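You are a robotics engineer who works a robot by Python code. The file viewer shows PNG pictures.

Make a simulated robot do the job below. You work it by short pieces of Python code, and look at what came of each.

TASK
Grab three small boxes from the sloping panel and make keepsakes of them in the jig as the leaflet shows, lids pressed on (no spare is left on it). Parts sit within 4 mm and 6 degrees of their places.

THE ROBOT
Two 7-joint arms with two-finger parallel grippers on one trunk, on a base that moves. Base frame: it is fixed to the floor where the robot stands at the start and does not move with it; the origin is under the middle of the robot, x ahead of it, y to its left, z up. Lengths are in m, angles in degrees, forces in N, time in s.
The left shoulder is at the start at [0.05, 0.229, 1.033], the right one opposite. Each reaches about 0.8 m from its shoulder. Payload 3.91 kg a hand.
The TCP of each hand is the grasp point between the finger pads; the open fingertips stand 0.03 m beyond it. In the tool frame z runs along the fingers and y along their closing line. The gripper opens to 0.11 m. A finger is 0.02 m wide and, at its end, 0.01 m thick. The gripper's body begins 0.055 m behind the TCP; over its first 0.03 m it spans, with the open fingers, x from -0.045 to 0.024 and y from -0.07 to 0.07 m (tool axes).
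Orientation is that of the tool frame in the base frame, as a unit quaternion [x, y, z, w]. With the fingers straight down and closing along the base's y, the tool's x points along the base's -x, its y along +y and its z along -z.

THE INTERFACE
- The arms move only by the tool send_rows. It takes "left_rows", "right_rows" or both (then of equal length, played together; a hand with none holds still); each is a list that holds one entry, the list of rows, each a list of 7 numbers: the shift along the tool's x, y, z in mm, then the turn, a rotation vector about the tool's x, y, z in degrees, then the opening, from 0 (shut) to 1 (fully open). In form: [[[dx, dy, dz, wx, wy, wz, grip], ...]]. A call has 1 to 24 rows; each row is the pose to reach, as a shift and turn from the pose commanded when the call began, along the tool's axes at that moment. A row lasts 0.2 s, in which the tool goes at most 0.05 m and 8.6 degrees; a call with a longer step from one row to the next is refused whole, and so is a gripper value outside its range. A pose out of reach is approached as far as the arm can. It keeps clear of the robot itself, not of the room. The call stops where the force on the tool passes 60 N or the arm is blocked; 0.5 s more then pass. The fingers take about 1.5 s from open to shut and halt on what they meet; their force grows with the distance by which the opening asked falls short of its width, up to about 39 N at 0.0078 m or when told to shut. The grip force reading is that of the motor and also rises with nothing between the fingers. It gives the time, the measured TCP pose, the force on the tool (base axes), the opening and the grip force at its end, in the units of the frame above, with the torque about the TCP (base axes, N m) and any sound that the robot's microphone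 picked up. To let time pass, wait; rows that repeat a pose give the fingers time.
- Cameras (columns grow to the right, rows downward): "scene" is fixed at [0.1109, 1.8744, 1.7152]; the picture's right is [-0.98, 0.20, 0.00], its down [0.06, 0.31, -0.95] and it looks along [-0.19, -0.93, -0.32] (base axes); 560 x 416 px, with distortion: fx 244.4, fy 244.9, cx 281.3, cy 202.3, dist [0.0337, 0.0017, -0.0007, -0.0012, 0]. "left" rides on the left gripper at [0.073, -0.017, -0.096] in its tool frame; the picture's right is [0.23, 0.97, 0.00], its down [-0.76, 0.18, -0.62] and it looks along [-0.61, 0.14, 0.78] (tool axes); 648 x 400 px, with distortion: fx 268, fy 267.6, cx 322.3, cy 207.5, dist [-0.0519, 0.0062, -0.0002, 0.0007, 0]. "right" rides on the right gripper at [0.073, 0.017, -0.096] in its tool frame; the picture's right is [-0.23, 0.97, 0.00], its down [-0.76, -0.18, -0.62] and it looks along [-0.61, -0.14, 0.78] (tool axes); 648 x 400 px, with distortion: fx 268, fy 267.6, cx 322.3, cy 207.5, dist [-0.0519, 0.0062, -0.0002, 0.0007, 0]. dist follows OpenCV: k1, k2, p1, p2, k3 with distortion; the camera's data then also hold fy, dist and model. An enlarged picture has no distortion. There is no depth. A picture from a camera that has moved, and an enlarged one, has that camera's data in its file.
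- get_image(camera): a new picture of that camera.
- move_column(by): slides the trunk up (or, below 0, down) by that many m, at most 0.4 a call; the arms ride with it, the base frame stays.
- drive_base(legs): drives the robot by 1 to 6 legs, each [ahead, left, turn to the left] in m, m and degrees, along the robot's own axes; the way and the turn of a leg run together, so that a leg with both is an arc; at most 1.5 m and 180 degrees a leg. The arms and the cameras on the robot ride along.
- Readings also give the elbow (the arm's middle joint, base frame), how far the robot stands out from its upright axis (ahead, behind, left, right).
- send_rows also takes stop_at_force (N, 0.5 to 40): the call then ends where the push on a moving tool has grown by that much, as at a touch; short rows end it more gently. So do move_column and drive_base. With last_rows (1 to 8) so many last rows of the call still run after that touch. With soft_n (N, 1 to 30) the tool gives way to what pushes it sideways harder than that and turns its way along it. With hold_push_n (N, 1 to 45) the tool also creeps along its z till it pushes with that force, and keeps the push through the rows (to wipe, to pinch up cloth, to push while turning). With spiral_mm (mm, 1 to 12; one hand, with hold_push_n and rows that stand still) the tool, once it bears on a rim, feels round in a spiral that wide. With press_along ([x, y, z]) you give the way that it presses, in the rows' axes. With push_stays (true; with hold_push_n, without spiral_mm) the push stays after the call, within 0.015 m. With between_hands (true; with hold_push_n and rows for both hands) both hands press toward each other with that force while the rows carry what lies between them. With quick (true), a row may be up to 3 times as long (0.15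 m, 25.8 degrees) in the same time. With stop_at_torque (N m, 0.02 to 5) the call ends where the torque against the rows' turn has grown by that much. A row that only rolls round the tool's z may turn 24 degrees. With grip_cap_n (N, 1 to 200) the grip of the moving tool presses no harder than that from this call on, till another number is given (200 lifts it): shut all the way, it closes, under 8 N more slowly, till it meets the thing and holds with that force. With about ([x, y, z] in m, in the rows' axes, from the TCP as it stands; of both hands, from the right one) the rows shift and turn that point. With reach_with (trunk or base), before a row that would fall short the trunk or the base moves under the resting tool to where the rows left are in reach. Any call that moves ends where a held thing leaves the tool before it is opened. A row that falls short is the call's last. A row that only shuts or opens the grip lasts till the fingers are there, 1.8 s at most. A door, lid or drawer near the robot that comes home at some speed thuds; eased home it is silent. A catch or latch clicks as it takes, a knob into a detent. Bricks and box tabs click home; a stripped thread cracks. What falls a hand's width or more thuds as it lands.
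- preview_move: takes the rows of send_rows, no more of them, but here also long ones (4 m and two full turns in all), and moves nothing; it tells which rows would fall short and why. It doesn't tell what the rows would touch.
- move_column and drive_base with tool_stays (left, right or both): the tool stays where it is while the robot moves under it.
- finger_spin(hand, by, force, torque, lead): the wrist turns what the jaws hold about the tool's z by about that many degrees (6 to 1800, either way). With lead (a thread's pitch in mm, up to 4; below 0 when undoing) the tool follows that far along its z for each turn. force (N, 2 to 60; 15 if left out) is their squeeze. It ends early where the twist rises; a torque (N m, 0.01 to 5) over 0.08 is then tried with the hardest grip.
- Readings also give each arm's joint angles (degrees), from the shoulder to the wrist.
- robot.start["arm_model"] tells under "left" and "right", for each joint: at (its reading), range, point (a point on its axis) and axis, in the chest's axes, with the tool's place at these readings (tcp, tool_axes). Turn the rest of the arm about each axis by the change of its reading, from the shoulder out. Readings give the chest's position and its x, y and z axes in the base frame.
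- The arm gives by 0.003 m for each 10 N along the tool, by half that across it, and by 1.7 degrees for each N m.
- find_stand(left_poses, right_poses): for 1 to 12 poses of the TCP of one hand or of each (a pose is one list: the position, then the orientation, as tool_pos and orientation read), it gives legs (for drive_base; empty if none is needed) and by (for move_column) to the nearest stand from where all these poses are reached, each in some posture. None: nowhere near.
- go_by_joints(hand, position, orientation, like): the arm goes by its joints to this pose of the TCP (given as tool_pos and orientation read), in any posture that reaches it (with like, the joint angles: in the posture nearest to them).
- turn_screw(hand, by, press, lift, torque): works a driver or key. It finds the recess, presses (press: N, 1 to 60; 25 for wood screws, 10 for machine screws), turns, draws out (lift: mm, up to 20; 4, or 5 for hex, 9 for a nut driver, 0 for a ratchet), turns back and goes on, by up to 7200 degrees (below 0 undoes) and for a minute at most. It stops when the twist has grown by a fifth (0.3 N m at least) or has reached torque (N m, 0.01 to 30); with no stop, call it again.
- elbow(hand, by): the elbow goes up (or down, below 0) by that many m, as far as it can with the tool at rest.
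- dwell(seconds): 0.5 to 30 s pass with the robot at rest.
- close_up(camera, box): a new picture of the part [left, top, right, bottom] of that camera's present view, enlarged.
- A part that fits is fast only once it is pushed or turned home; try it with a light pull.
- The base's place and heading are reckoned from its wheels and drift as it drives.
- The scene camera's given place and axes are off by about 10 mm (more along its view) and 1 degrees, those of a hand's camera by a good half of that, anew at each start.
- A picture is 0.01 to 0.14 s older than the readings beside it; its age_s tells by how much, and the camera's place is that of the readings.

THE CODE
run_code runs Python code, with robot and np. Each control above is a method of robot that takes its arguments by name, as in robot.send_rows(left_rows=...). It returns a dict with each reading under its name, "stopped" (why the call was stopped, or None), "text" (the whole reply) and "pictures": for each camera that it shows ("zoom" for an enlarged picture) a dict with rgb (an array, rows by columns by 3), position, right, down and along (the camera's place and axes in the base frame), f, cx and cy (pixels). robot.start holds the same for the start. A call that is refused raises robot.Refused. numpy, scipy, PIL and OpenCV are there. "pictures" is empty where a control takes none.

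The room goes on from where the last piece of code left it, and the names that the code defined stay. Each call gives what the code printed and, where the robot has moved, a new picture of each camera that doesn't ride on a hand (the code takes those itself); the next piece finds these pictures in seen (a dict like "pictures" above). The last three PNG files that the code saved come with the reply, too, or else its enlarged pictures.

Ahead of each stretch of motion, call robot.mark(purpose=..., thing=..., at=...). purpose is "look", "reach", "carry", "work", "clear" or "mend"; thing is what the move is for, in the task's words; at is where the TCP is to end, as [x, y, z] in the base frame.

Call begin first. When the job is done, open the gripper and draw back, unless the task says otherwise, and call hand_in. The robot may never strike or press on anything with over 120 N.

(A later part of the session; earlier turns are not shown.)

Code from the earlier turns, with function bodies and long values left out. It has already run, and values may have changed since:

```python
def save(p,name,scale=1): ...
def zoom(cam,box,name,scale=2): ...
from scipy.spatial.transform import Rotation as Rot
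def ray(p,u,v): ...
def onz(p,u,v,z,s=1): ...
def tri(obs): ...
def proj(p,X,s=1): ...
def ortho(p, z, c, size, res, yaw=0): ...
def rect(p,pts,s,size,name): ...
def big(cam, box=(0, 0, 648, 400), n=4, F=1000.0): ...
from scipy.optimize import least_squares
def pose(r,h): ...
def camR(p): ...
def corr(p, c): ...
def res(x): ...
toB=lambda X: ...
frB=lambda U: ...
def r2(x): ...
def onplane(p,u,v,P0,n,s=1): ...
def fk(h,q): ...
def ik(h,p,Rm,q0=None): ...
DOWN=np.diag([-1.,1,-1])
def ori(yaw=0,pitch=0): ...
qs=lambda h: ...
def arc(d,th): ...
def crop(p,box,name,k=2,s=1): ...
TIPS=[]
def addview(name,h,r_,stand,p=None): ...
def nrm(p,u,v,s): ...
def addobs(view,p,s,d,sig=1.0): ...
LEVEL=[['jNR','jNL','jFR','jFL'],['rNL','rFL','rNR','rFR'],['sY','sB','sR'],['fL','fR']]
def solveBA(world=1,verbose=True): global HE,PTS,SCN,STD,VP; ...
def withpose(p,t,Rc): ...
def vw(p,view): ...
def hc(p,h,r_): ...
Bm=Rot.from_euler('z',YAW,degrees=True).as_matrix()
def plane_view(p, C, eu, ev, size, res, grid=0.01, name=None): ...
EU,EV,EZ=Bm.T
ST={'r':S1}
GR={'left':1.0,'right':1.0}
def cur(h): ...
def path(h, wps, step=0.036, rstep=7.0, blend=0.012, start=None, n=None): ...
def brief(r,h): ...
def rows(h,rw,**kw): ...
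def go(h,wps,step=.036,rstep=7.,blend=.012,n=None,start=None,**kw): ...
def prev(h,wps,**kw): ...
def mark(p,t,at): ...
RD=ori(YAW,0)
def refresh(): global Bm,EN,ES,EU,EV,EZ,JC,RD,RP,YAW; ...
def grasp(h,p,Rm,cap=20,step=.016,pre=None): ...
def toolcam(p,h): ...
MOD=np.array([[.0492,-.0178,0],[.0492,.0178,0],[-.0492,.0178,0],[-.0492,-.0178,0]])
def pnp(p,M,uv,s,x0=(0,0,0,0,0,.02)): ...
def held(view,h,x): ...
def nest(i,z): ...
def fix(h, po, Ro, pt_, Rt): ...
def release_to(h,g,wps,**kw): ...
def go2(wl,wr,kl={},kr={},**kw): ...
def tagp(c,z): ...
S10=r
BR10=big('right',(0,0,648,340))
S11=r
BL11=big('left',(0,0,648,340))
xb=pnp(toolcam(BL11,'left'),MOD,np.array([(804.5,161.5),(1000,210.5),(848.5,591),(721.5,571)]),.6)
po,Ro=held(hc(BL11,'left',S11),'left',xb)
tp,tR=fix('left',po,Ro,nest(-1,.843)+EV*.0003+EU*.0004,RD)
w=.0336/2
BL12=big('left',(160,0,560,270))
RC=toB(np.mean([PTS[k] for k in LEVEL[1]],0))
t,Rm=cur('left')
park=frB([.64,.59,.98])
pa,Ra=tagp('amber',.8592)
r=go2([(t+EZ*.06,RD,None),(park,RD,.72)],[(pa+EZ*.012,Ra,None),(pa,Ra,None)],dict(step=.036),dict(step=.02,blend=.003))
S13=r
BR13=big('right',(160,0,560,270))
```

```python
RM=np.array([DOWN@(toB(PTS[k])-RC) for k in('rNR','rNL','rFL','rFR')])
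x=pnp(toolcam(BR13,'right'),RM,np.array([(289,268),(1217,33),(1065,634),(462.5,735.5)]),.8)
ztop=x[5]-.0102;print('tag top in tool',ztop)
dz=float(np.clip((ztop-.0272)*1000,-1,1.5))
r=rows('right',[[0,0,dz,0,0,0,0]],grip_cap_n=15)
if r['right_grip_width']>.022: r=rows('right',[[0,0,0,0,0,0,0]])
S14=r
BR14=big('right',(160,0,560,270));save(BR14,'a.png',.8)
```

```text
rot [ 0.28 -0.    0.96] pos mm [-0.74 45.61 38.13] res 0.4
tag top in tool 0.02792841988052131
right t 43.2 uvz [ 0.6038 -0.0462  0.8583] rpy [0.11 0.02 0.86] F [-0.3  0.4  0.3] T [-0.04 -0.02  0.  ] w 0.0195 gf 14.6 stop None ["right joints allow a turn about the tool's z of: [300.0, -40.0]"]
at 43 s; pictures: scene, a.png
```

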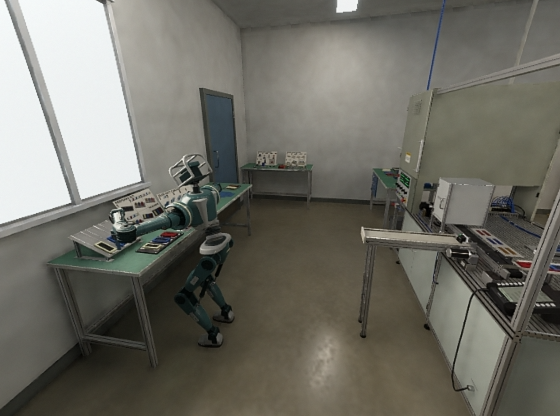

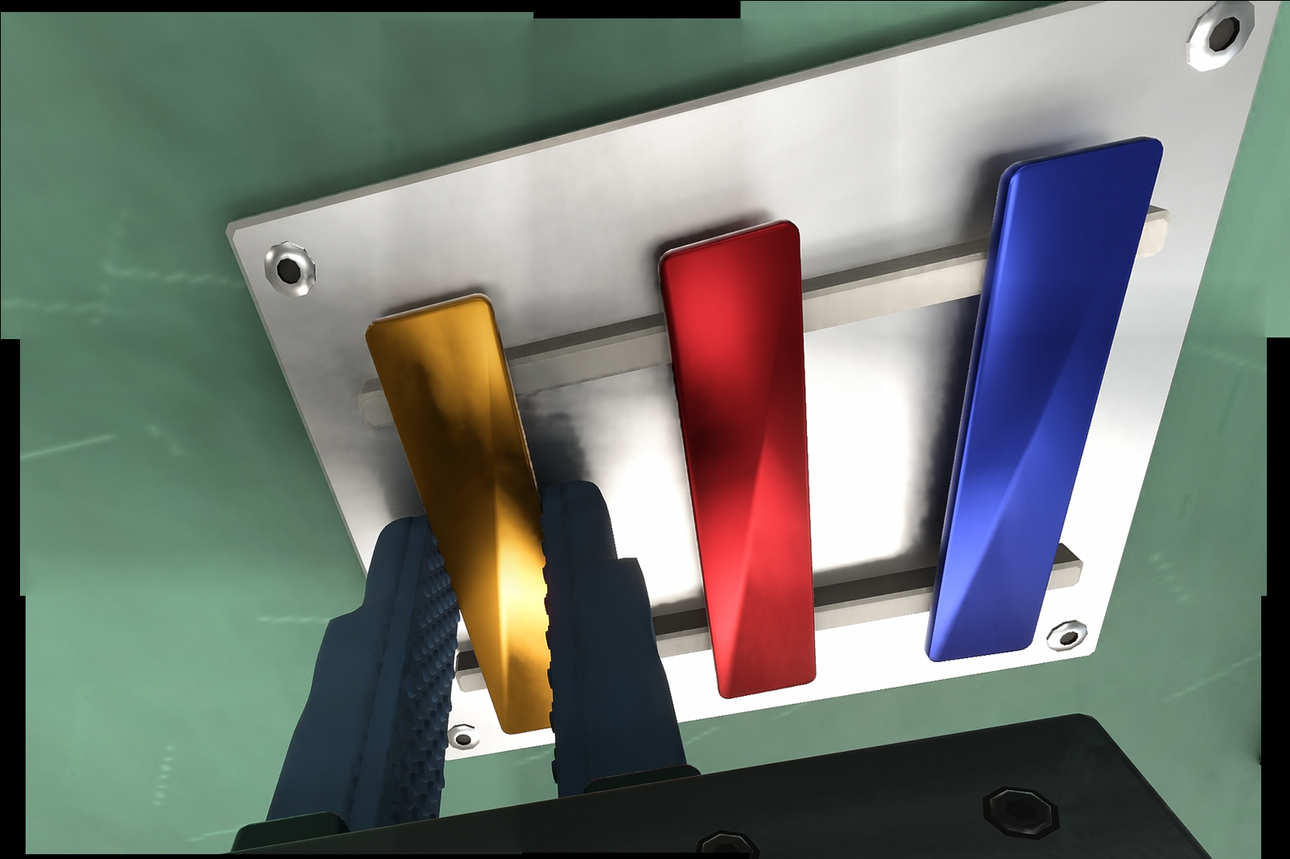

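```python
CMD={h:[*pose(ST['r'],h),1] for h in('left','right')}
CMD['right']=[(pose(S13,'right')[0]-EZ*dz/1000+pose(S14,'right')[0])/2,CMD['right'][1],2]
def cur(h): return CMD[h][0].copy(),CMD[h][1].copy()
def upd(r,h,rw=None,reset=False):
    t,Rm,n=CMD[h];tm,Rmm=pose(r,h)
    if rw is not None:
        x=np.array(rw[-1]);t=t+Rm@x[:3]/1000;Rm=Rm@Rot.from_rotvec(x[3:6],degrees=True).as_matrix();GR[h]=rw[-1][6]
        if np.linalg.norm(x[:3])>80:n=min(n,1.5)
    if reset or (rw is not None and r['stopped']) or np.linalg.norm(tm-t)>.005:n=0
    k=1/(n+1);CMD[h]=[t+k*(tm-t),Rm@Rot.from_rotvec(k*Rot.from_matrix(Rm.T@Rmm).as_rotvec()).as_matrix(),min(n+1,5)]
def brief(r,h):
    t,Rm=pose(r,h);e=Rot.from_matrix(Bm.T@Rm@DOWN).as_euler('xyz',degrees=True)
    ex=[l for l in r['text'].split('\n') if not l.startswith(('left_','right_','time_s','trunk','robot x','stands','chest','left joints','right joints','stopped'))]
    print(h,'t',r['time_s'],'uvz',toB(t),'rpy',e.round(2),'F',toB(r[h+'_force']).round(1),'T',toB(r[h+'_torque']).round(2),'w',r[h+'_grip_width'],'gf',r[h+'_grasp_force'],'stop',(r['stopped'] or '')[:90],ex)
def rows(h,rw,**kw):
    r=robot.send_rows(**{h+'_rows':[rw]},**kw);ST['r']=r
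    for g in CMD: upd(r,g,rw if g==h else None,reset=(g==h and('hold_push_n' in kw or 'soft_n' in kw)))
    brief(r,h);return r
def rows2(a,b,**kw):
    r=robot.send_rows(left_rows=[a],right_rows=[b],**kw);ST['r']=r;upd(r,'left',a);upd(r,'right',b);brief(r,'left');brief(r,'right');return r
def go2(wl,wr,kl={},kr={},**kw):
    n=max(len(path('left',wl,**kl)),len(path('right',wr,**kr)));return rows2(path('left',wl,n=n,**kl),path('right',wr,n=n,**kr),**kw)
def cc(p,h):
    t,Rm=cur(h);return withpose(p,t+Rm@HE[h][0],Rm@HE[h][1])
t,Rm=cur('right');mark('carry','amber tag',nest(1,.875))
r=go('right',[(t+EZ*.06,Rm,None),(nest(1,.92),RD,None),(nest(1,.887),RD,None)],step=.036);S15=r
BR15=big('right',(0,0,648,340));save(BR15,'a.png',.6)
_=plane_view(cc(BR15,'right'),nest(1,.844)-EV*.08,EU,EV,(.3,.18),.0002,name='b.png')
```

```text
right t 47.0 uvz [0.6316 0.3905 0.886 ] rpy [0.   0.   0.27] F [-0.6  0.4 -0.6] T [ 0.01  0.   -0.02] w 0.0193 gf 14.8 stop  []
at 47 s; pictures: scene, a.png, b.png
```

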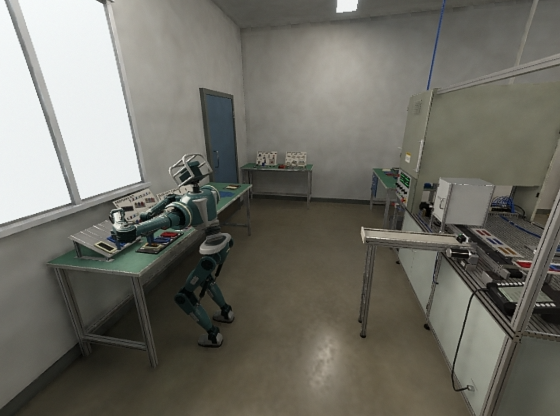

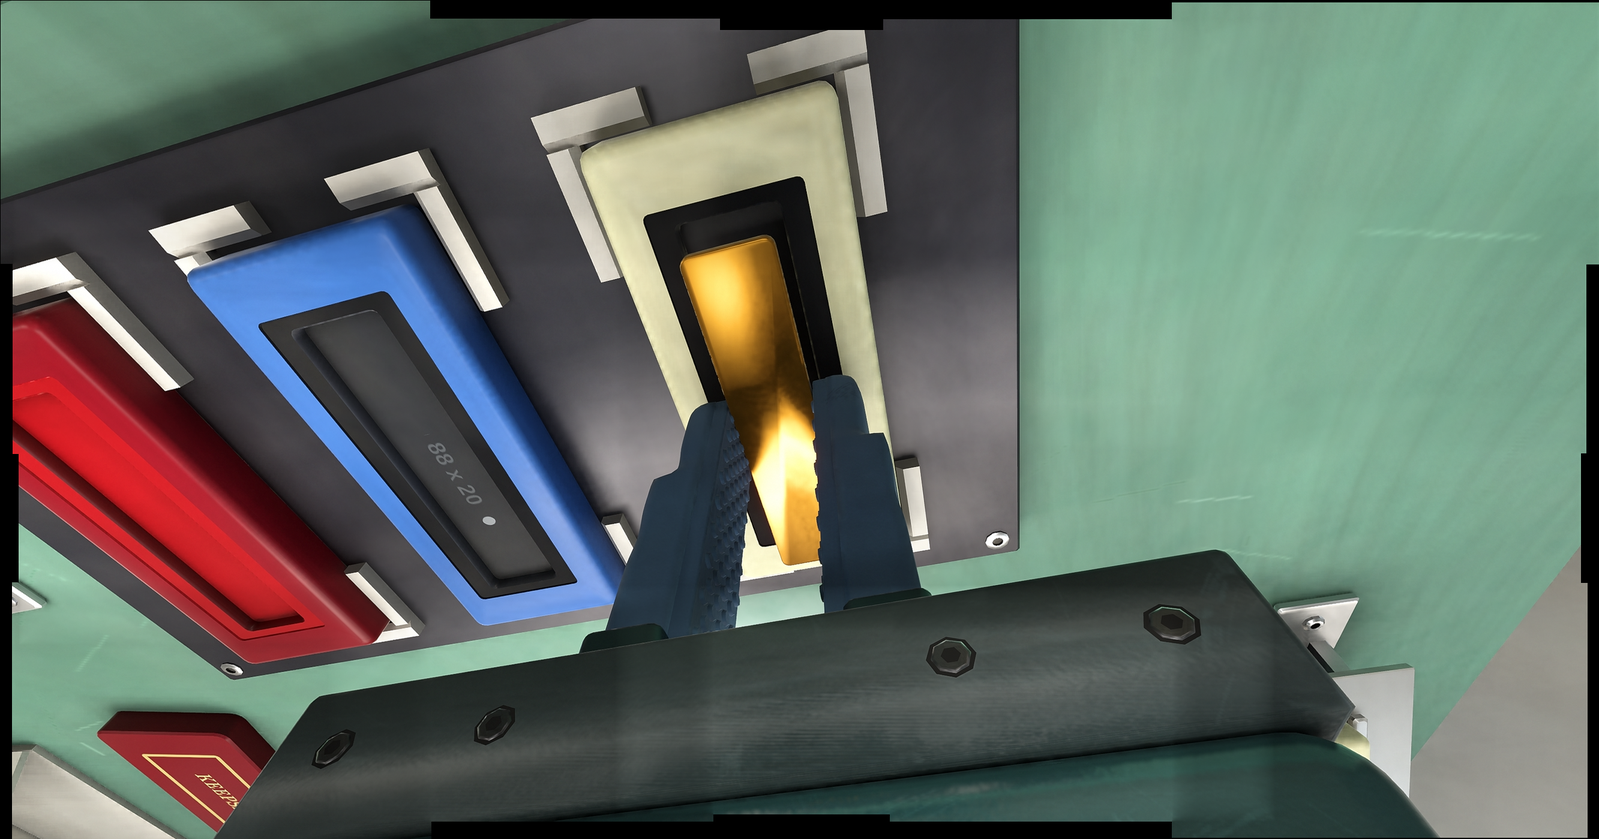

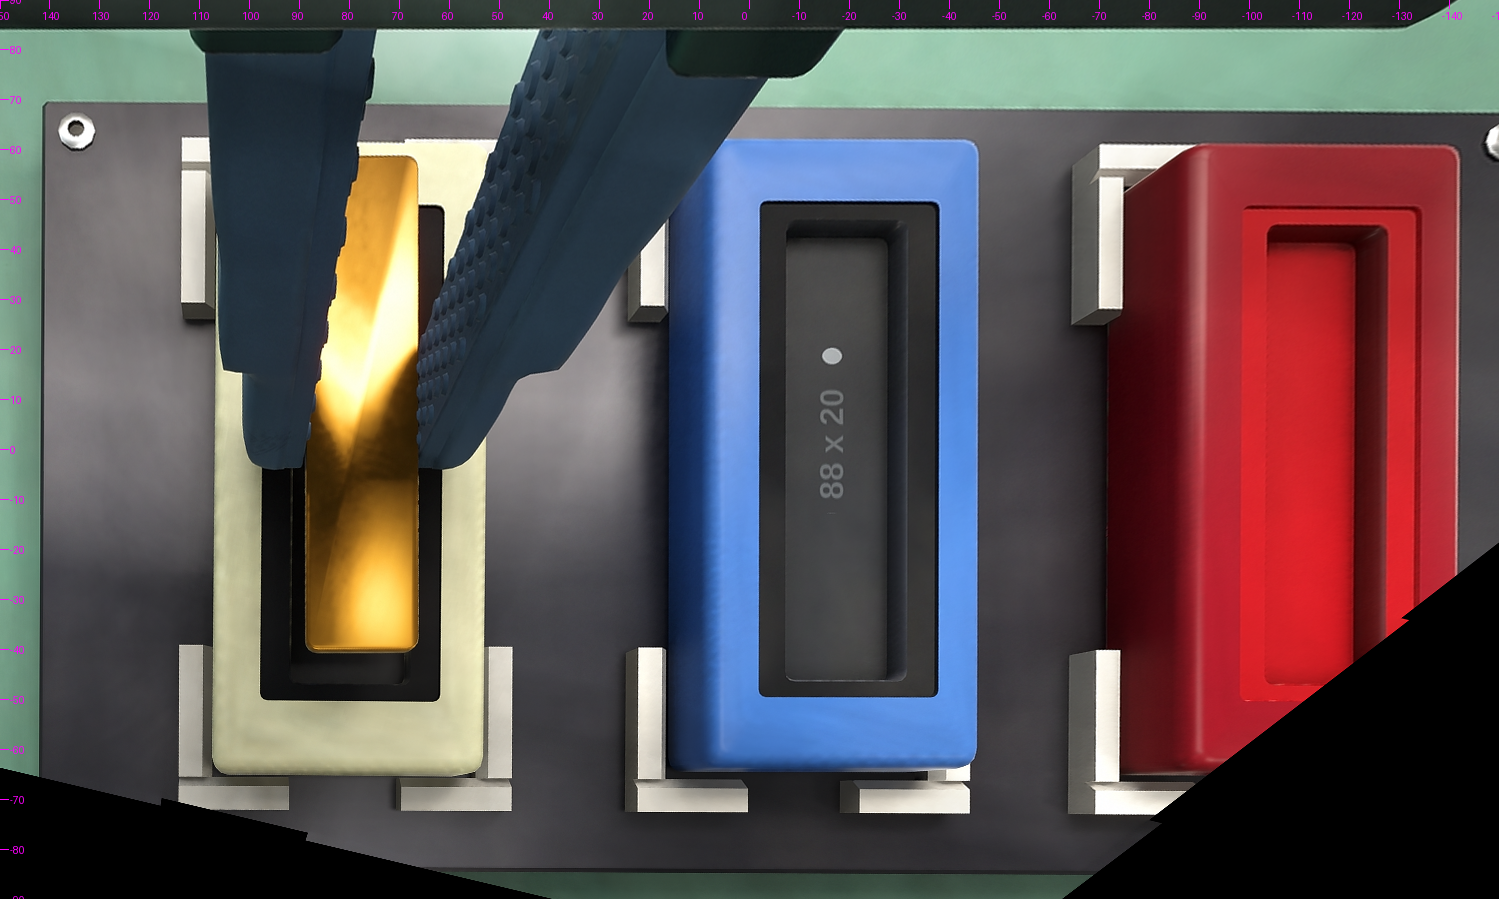

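```python
addview('R15','right',S15,1,BR15);addobs('R15',BR15,.6,{'jFL':(997.5,540.5),'jFR':(230.5,670),'fL':(1315.5,624)},1.0)
Rz=lambda a:Rot.from_euler('z',a,degrees=True).as_matrix()
t,Rm=cur('right');tp=t-EU*.001-EV*.0006;tp[2]=.874;tR=Rz(-.45)@Rm
mark('carry','amber tag',tp)
r=go('right',[(tp+EZ*.007,tR,None),(tp,tR,None)],step=.004,blend=.001,stop_at_force=3);S16=r
z=zoom('right',[230,40,430,250],'a.png',2.2)
z1=zoom('scene',[134,228,178,260],'b.png',2)
```

```text
right t 48.6 uvz [0.6297 0.3893 0.8764] rpy [-0.14  0.09 -0.2 ] F [0.1 0.8 1.1] T [-0.02 -0.03 -0.02] w 0.0193 gf 14.9 stop stopped in row 5 (right hand): the force on the tool changed by as much as was asked; the  []
at 49 s; pictures: scene, a.png, b.png
```

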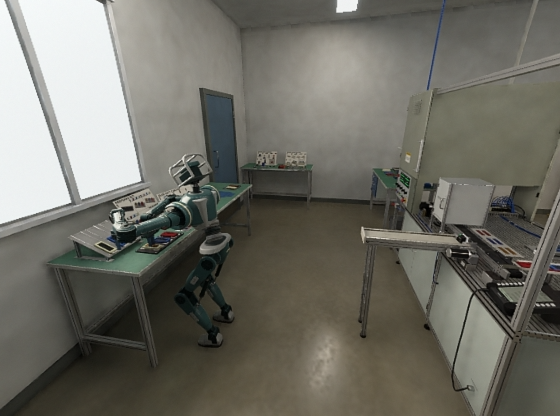

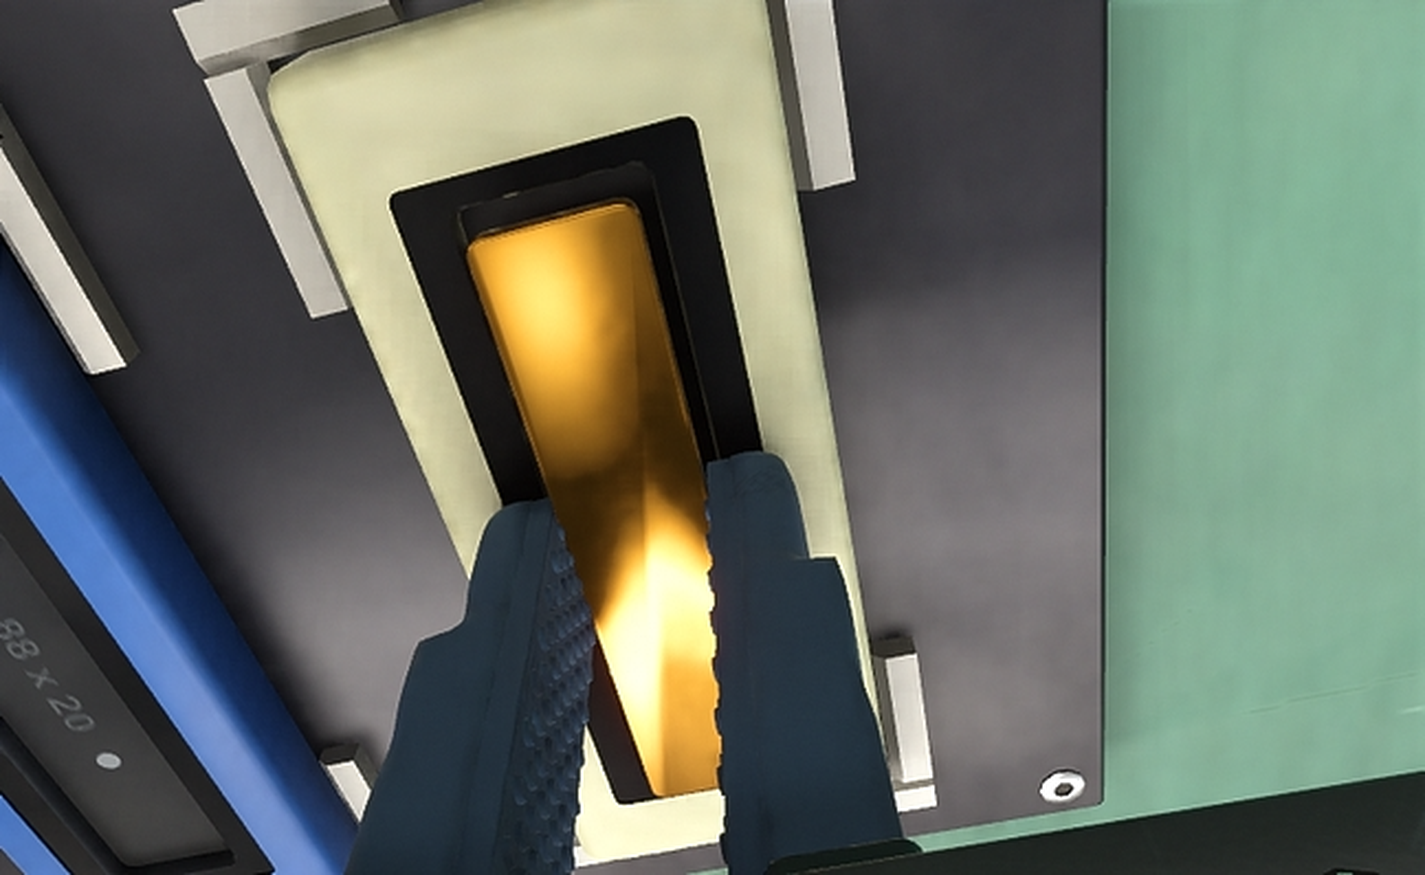

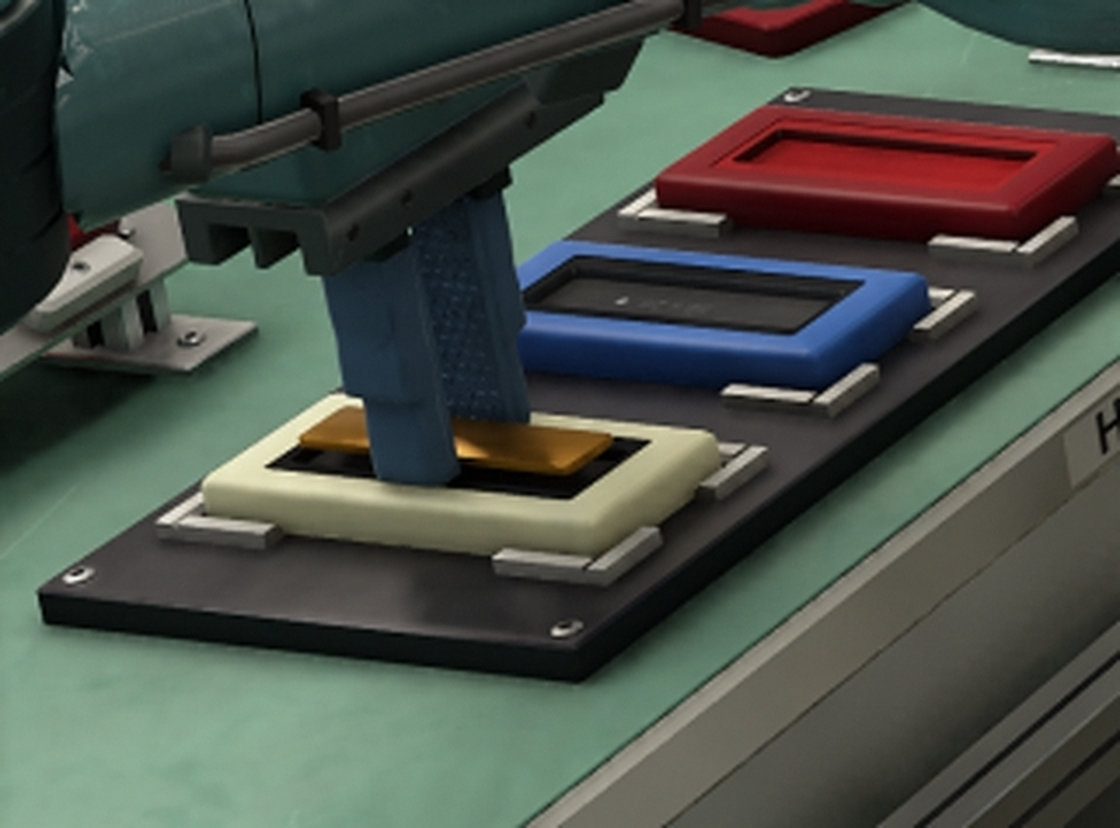

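```python
pt=toolcam(z,'right')
def flat(p,M,uv,s,z0=.03):
    f=lambda x:(proj(p,Rot.from_rotvec([0,0,x[0]]).apply(M)+x[1:],s)-uv).ravel()
    q=least_squares(f,[0,0,0,z0]);print('yaw',np.degrees(q.x[0]).round(2),'pos mm',(q.x[1:]*1000).round(2),'res',np.abs(q.fun).max().round(1));return q.x
TM=np.array([[.044,-.01,0],[.044,.01,0],[-.044,.01,0],[-.044,-.01,0]])
a_=flat(pt,MOD[[0,1,3]],np.array([(386,194),(693,113),(619,805)]),2.2)
b_=flat(pt,TM[[0,1,3]],np.array([(463,243),(636,199),(654,798)]),2.2)
if np.abs(a_[1:3]-b_[1:3]).max()<.0012:
    mark('clear','amber tag',cur('right')[0]);r=rows('right',[[0,0,-.3,0,0,0,.3]])
    z=zoom('right',[230,40,430,250],'a.png',2.2);z1=zoom('scene',[134,228,178,260],'b.png',2)
```

```text
yaw 0.02 pos mm [ 0.44 -0.14 32.49] res 0.7
yaw 0.28 pos mm [-0.24 -0.38 27.7 ] res 0.2
right t 49.1 uvz [0.6297 0.3893 0.8764] rpy [-0.14  0.09 -0.2 ] F [ 0.2  0.3 -0.9] T [-0.   -0.02  0.  ] w 0.0333 gf 0.0 stop  []
at 49 s; pictures: scene, a.png, b.png
```

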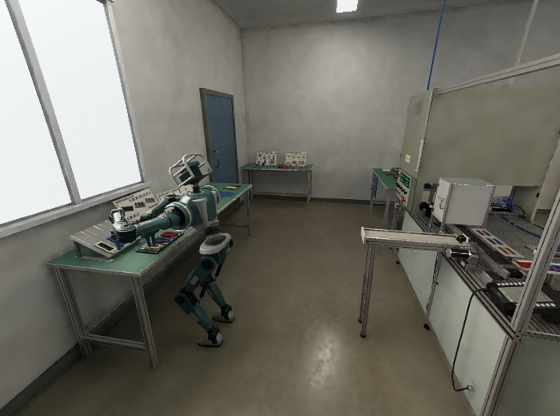

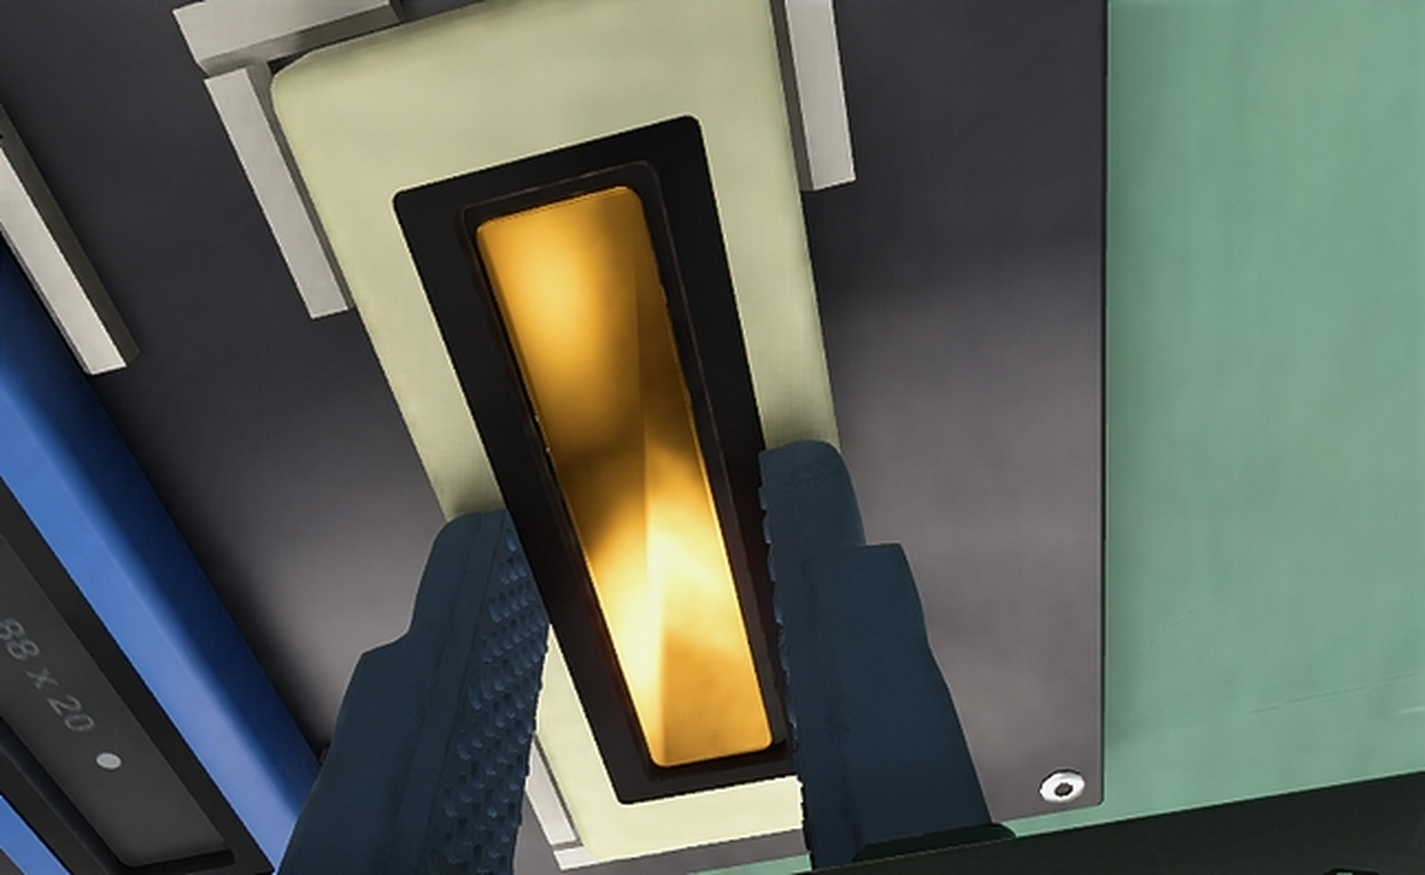

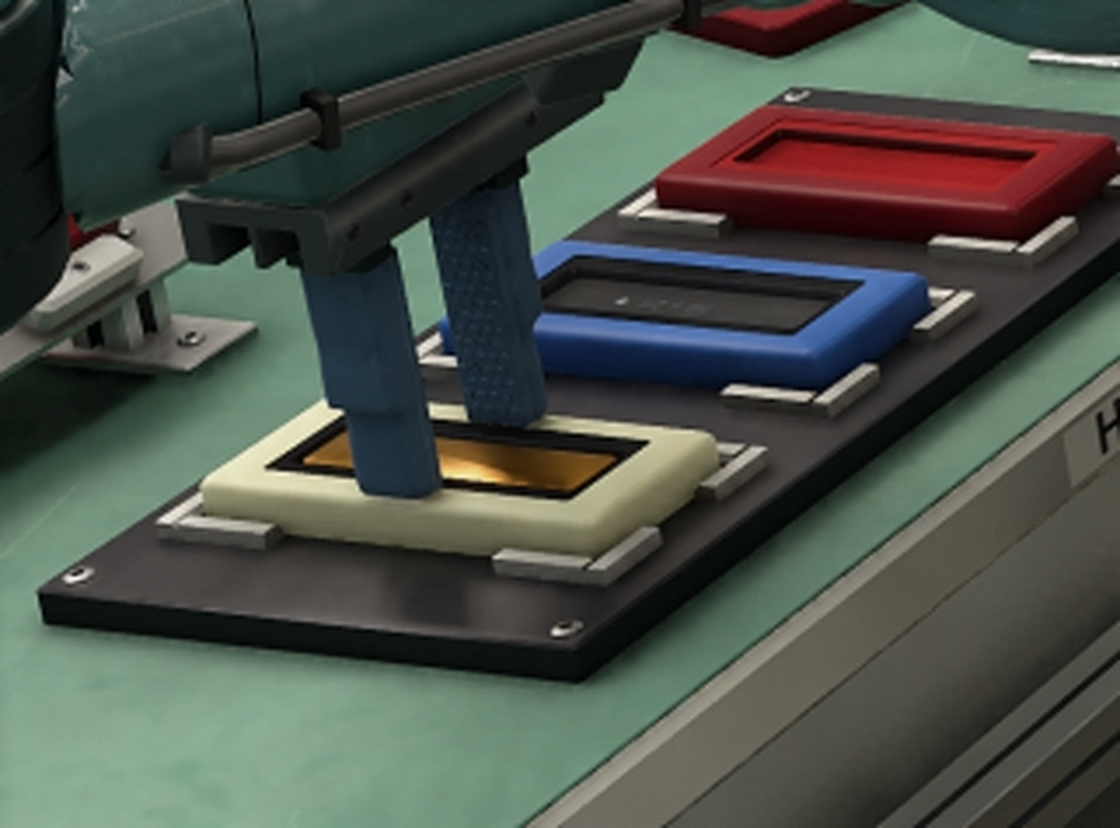

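```python
t,Rm=cur('right');pa,Ra=tagp('blue',.8595);mark('reach','blue tag',pa)
r=go('right',[(t+EZ*.04,Rm,None),(pa+EZ*.05,Ra,None),(pa,Ra,None)],step=.034)
BR17=big('right',(160,0,560,270));save(BR17,'a.png',.8)
```

```text
right t 52.5 uvz [0.6056 0.0459 0.8594] rpy [ 0.05 -0.22 -2.18] F [-0.   0.3  0.2] T [ 0.01  0.01 -0.01] w 0.0333 gf 0.0 stop  []
at 53 s; pictures: scene, a.png
```

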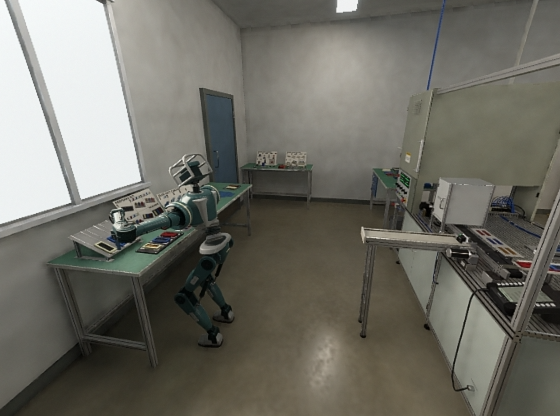

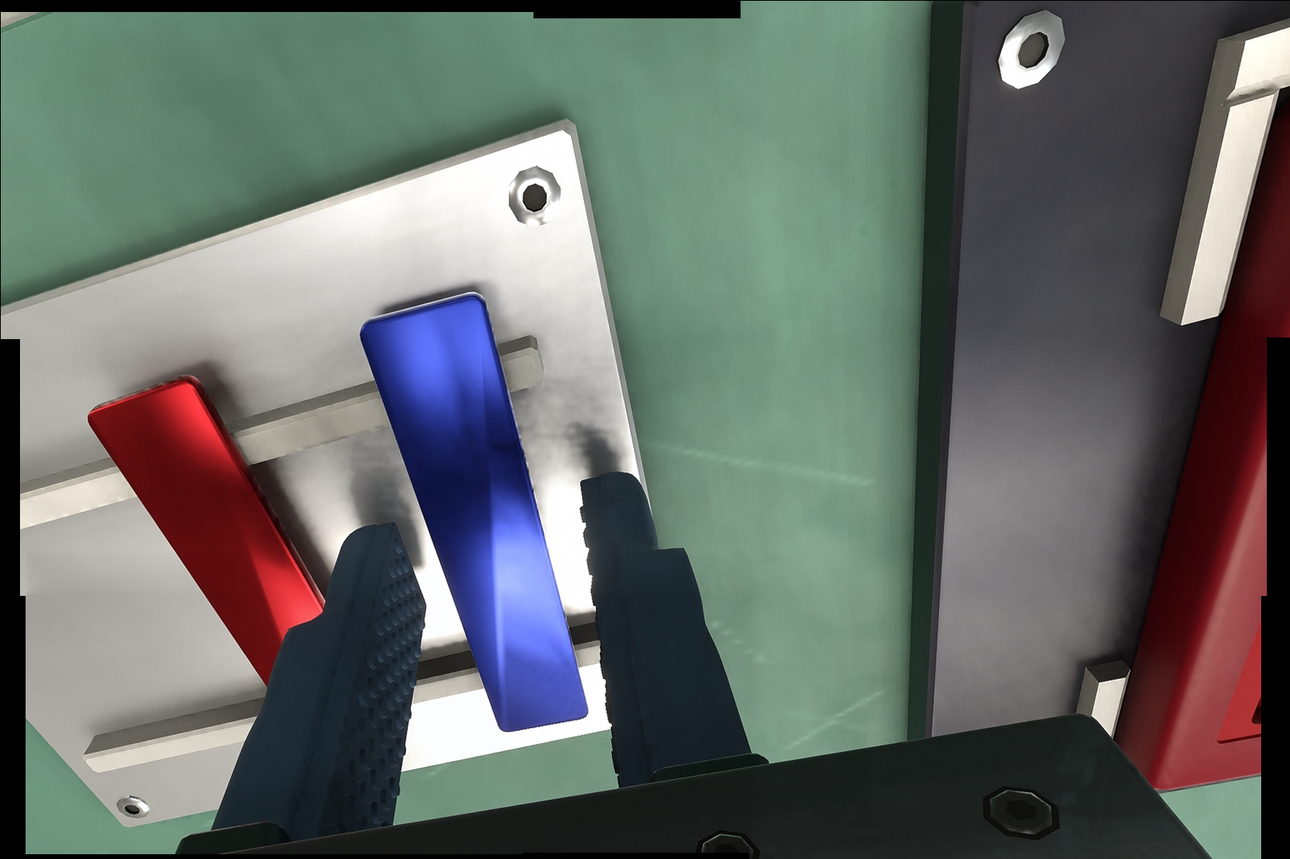

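```python
addview('R17','right',ST['r'],1,BR17);addobs('R17',BR17,.8,{'jNR':(1032.5,50),'rNL':(534.5,197.5),'rFR':(131.5,809)},1.2)
x=flat(toolcam(BR17,'right'),TM,np.array([(356,325),(484,293),(589.5,717),(501.5,733)]),.8)
dz=float(np.clip((x[3]-.0280)*1000,-1,1.5))
r=rows('right',[[0,0,dz,0,0,0,0]],grip_cap_n=15)
if r['right_grip_width']>.022: r=rows('right',[[0,0,0,0,0,0,0]])
assert .017<r['right_grip_width']<.021
t,Rm=cur('right');o=EU*.0000-EV*.001;mark('carry','blue tag',nest(0,.876)+o)
r=go('right',[(t+EZ*.055,Rm,None),(nest(0,.915)+o,RD,None),(nest(0,.886)+o,RD,None)],step=.034)
z=zoom('right',[230,40,430,250],'a.png',2.2)
```

```text
yaw 0.01 pos mm [ 0.11 -0.97 27.92] res 1.0
right t 53.7 uvz [0.6052 0.046  0.8608] rpy [ 0.05 -0.22 -2.18] F [-0.9  0.1  0. ] T [-0.01 -0.02 -0.01] w 0.019 gf 14.6 stop  []
right t 56.5 uvz [0.63   0.2904 0.8849] rpy [ 0.27 -0.18 -0.2 ] F [ 0.1 -0.5 -0.2] T [0.01 0.02 0.03] w 0.019 gf 13.7 stop  []
at 57 s; pictures: scene, a.png
```

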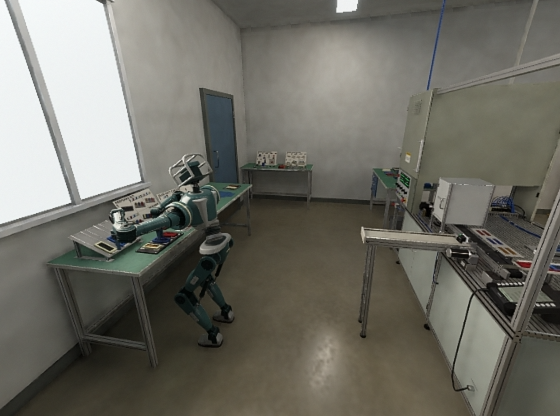

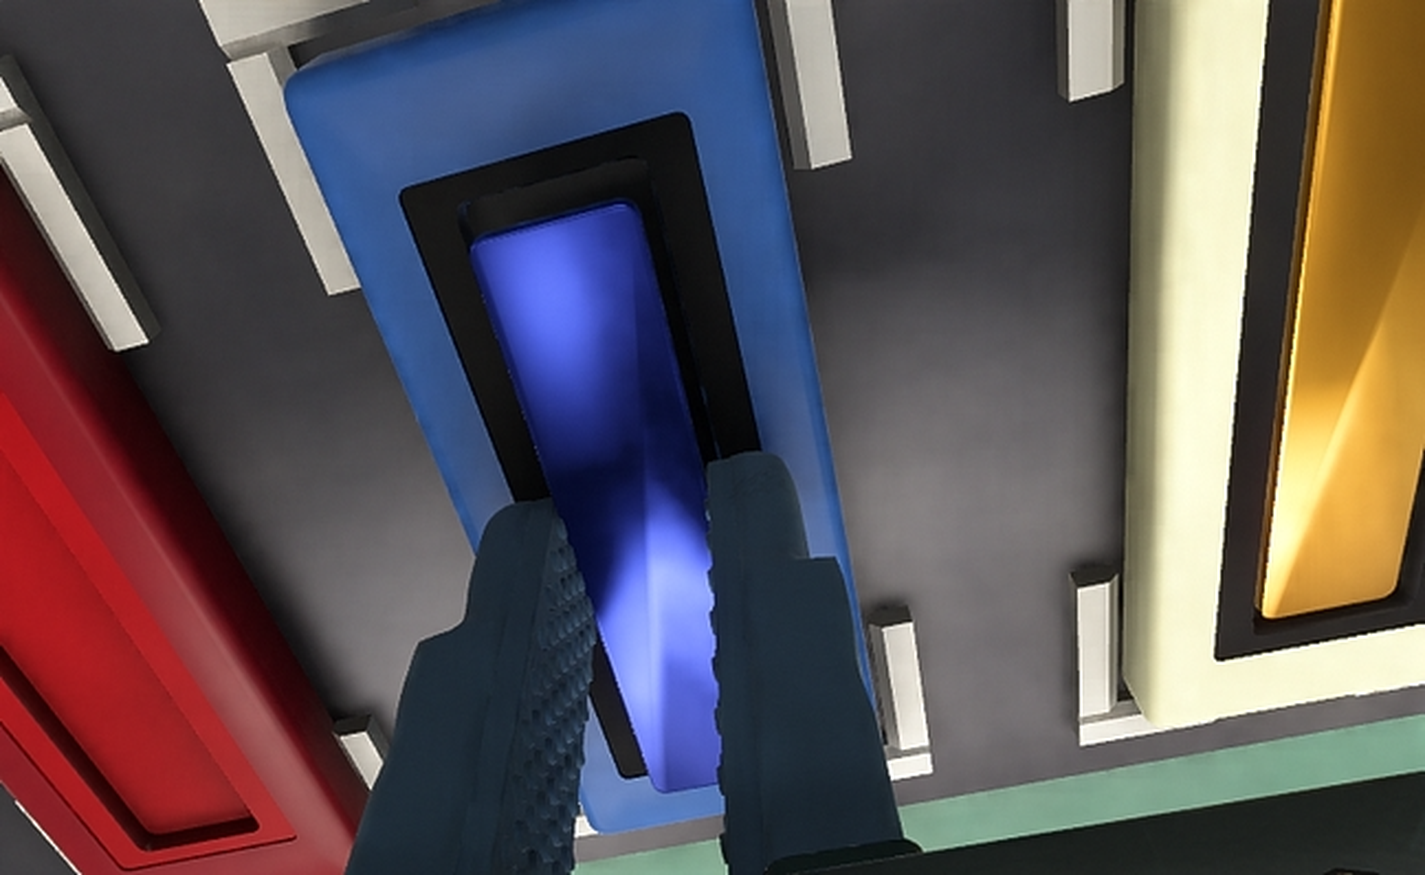

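```python
def drop_tag(z,lin,tg_,name):
    pt=toolcam(z,'right')
    a_=flat(pt,MOD[[0,1,3]],np.array(lin),2.2);b_=flat(pt,TM[[0,1,3]],np.array(tg_),2.2)
    d=(a_[1:3]-b_[1:3])*1000;yw=np.degrees(a_[0]-b_[0]);dz=a_[3]*1000-33.0
    assert np.abs(d).max()<3 and abs(yw)<1.5 and 5<dz<14
    t,Rm=cur('right');mark('carry',name,t+Rm@np.r_[d,dz]/1000)
    rw=[[float(d[0]*min(1,k*1.6)),float(d[1]*min(1,k*1.6)),float(dz*k),0,0,float(yw*min(1,k*1.6)),0] for k in(.35,.7,.92,1)]
    r=rows('right',rw,stop_at_force=4)
    assert r['right_tool_pos'][2]<.8795
    mark('clear',name,cur('right')[0]);r=rows('right',[[0,0,0,0,0,0,.3]])
drop_tag(z,[(397,190),(687,110),(621,780)],[(466,242),(636,200),(656,795)],'blue tag')
z=zoom('right',[230,40,430,250],'a.png',2.2);z1=zoom('scene',[134,228,178,260],'b.png',2)
```

```text
yaw -0.32 pos mm [-0.62 -0.63 39.95] res 0.4
yaw 0.16 pos mm [-0.54 -0.3  28.78] res 1.1
right t 57.5 uvz [0.6301 0.2898 0.878 ] rpy [ 0.27 -0.18  0.27] F [ 0.3  0.6 -0.7] T [-0.01 -0.    0.03] w 0.019 gf 13.8 stop  []
right t 58.3 uvz [0.6301 0.2901 0.878 ] rpy [-0.2  -0.16  0.27] F [ 0.1 -0.6  0.7] T [0.02 0.01 0.03] w 0.033 gf 0.0 stop  []
at 58 s; pictures: scene, a.png, b.png
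```

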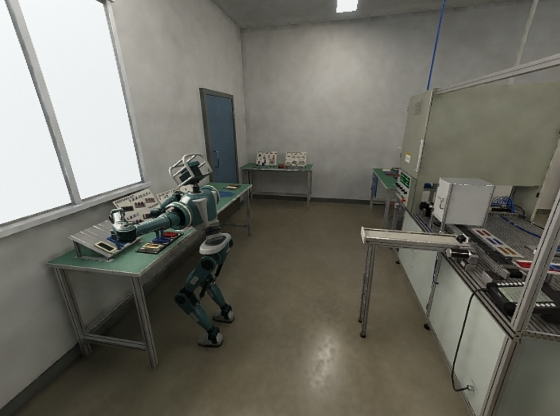

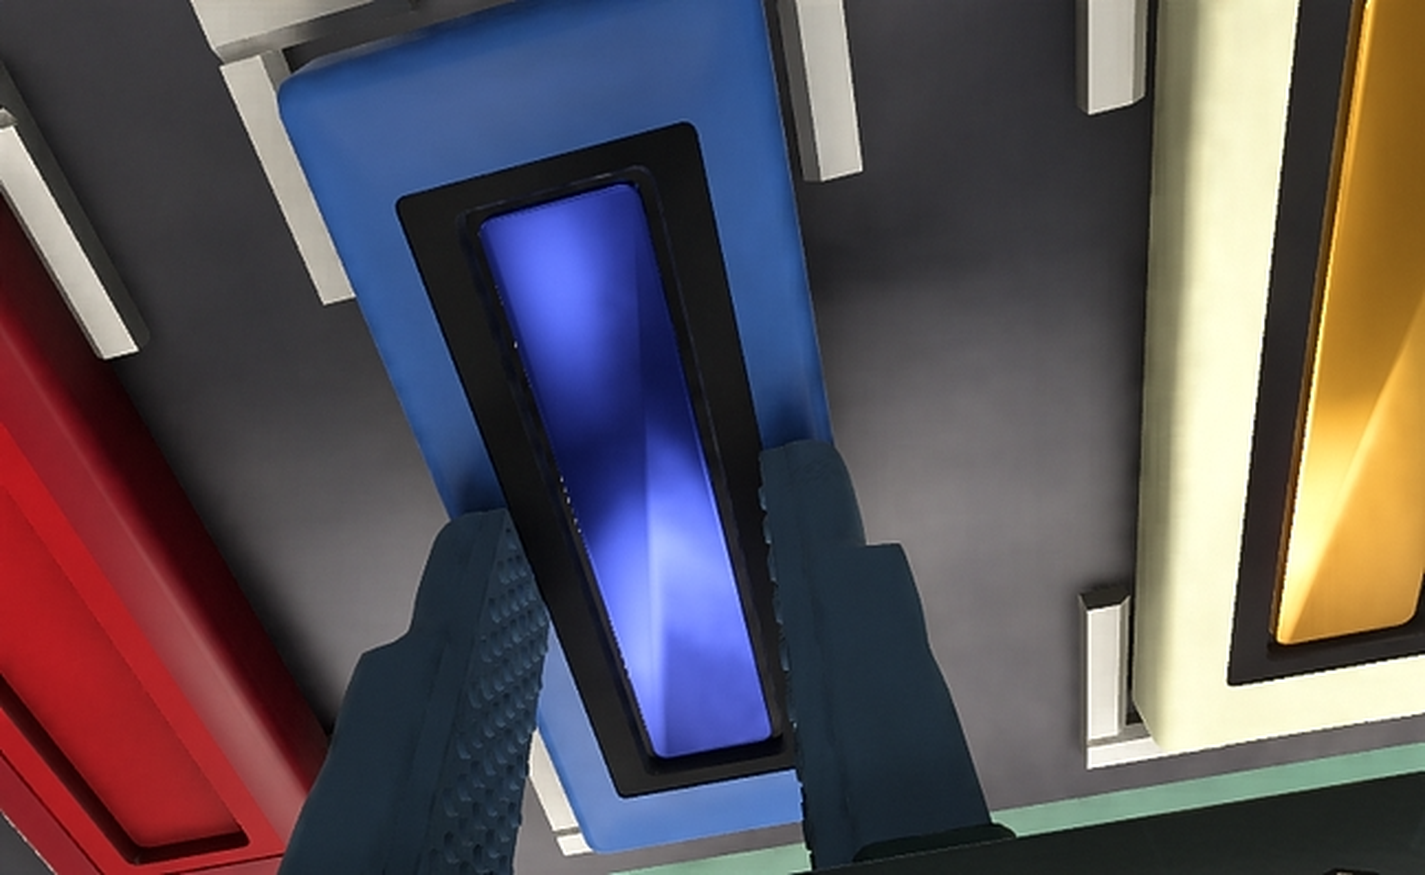

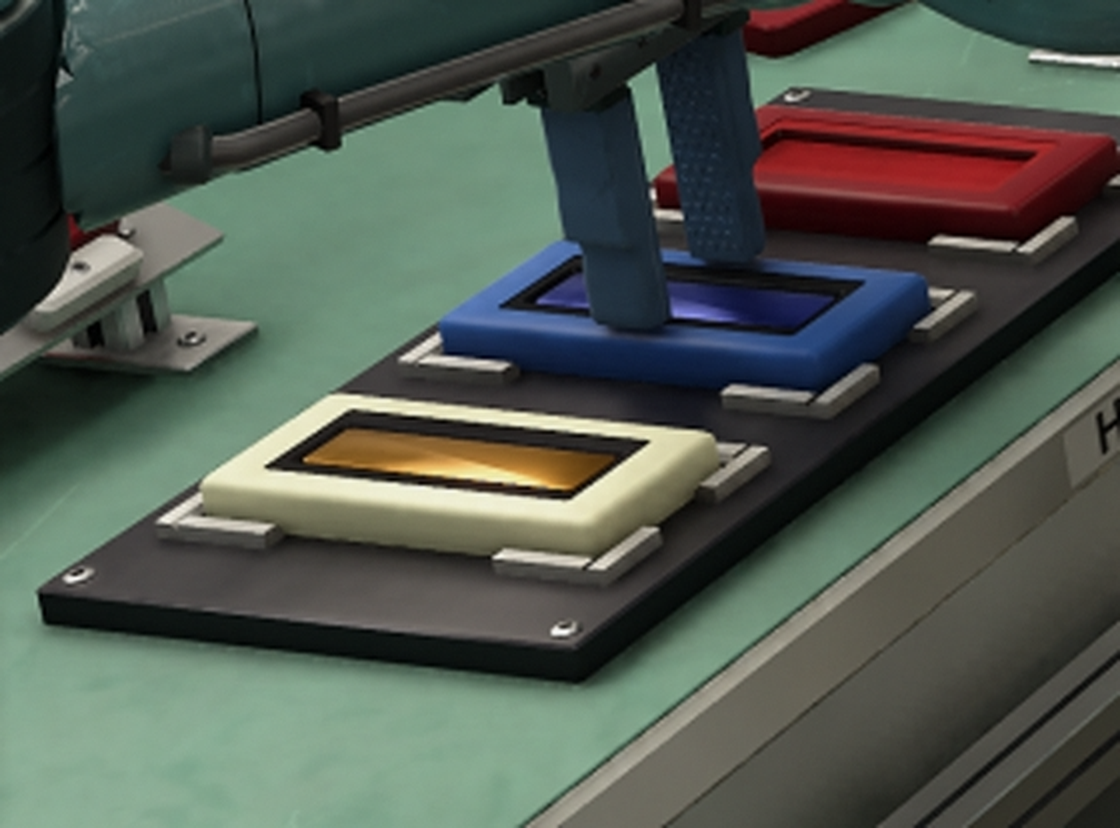

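```python
t,Rm=cur('right');pa,Ra=tagp('red',.8596);pa=pa-EV*.0004;mark('reach','red tag',pa)
r=go('right',[(t+EZ*.04,Rm,None),(pa+EZ*.05,Ra,None),(pa,Ra,None)],step=.034)
z0_=zoom('right',[230,40,430,250],'b.png',2.2)
r=rows('right',[[0,0,0,0,0,0,0]],grip_cap_n=15)
assert .017<r['right_grip_width']<.021
t,Rm=cur('right');o=-EU*.0008+EV*.0006;mark('carry','red tag',nest(-1,.876)+o)
r=go('right',[(t+EZ*.055,Rm,None),(nest(-1,.915)+o,RD,None),(nest(-1,.886)+o,RD,None)],step=.034)
z=zoom('right',[230,40,430,250],'a.png',2.2)
```

```text
right t 61.5 uvz [0.6059 0.0011 0.8599] rpy [-0.18  0.32  1.91] F [-0.  -0.4 -0.8] T [-0.01 -0.01  0.  ] w 0.033 gf 0.0 stop  []
right t 62.7 uvz [ 0.6033 -0.      0.8587] rpy [ 0.04 -0.23  2.25] F [-0.1 -0.2 -0.9] T [-0.02 -0.02 -0.03] w 0.0192 gf 14.5 stop  []
right t 65.2 uvz [0.631  0.1935 0.8887] rpy [-0.09 -0.14 -0.06] F [0.1 0.4 0.6] T [-0.03 -0.01  0.  ] w 0.0194 gf 13.4 stop  []
at 65 s; pictures: scene, b.png, a.png
```

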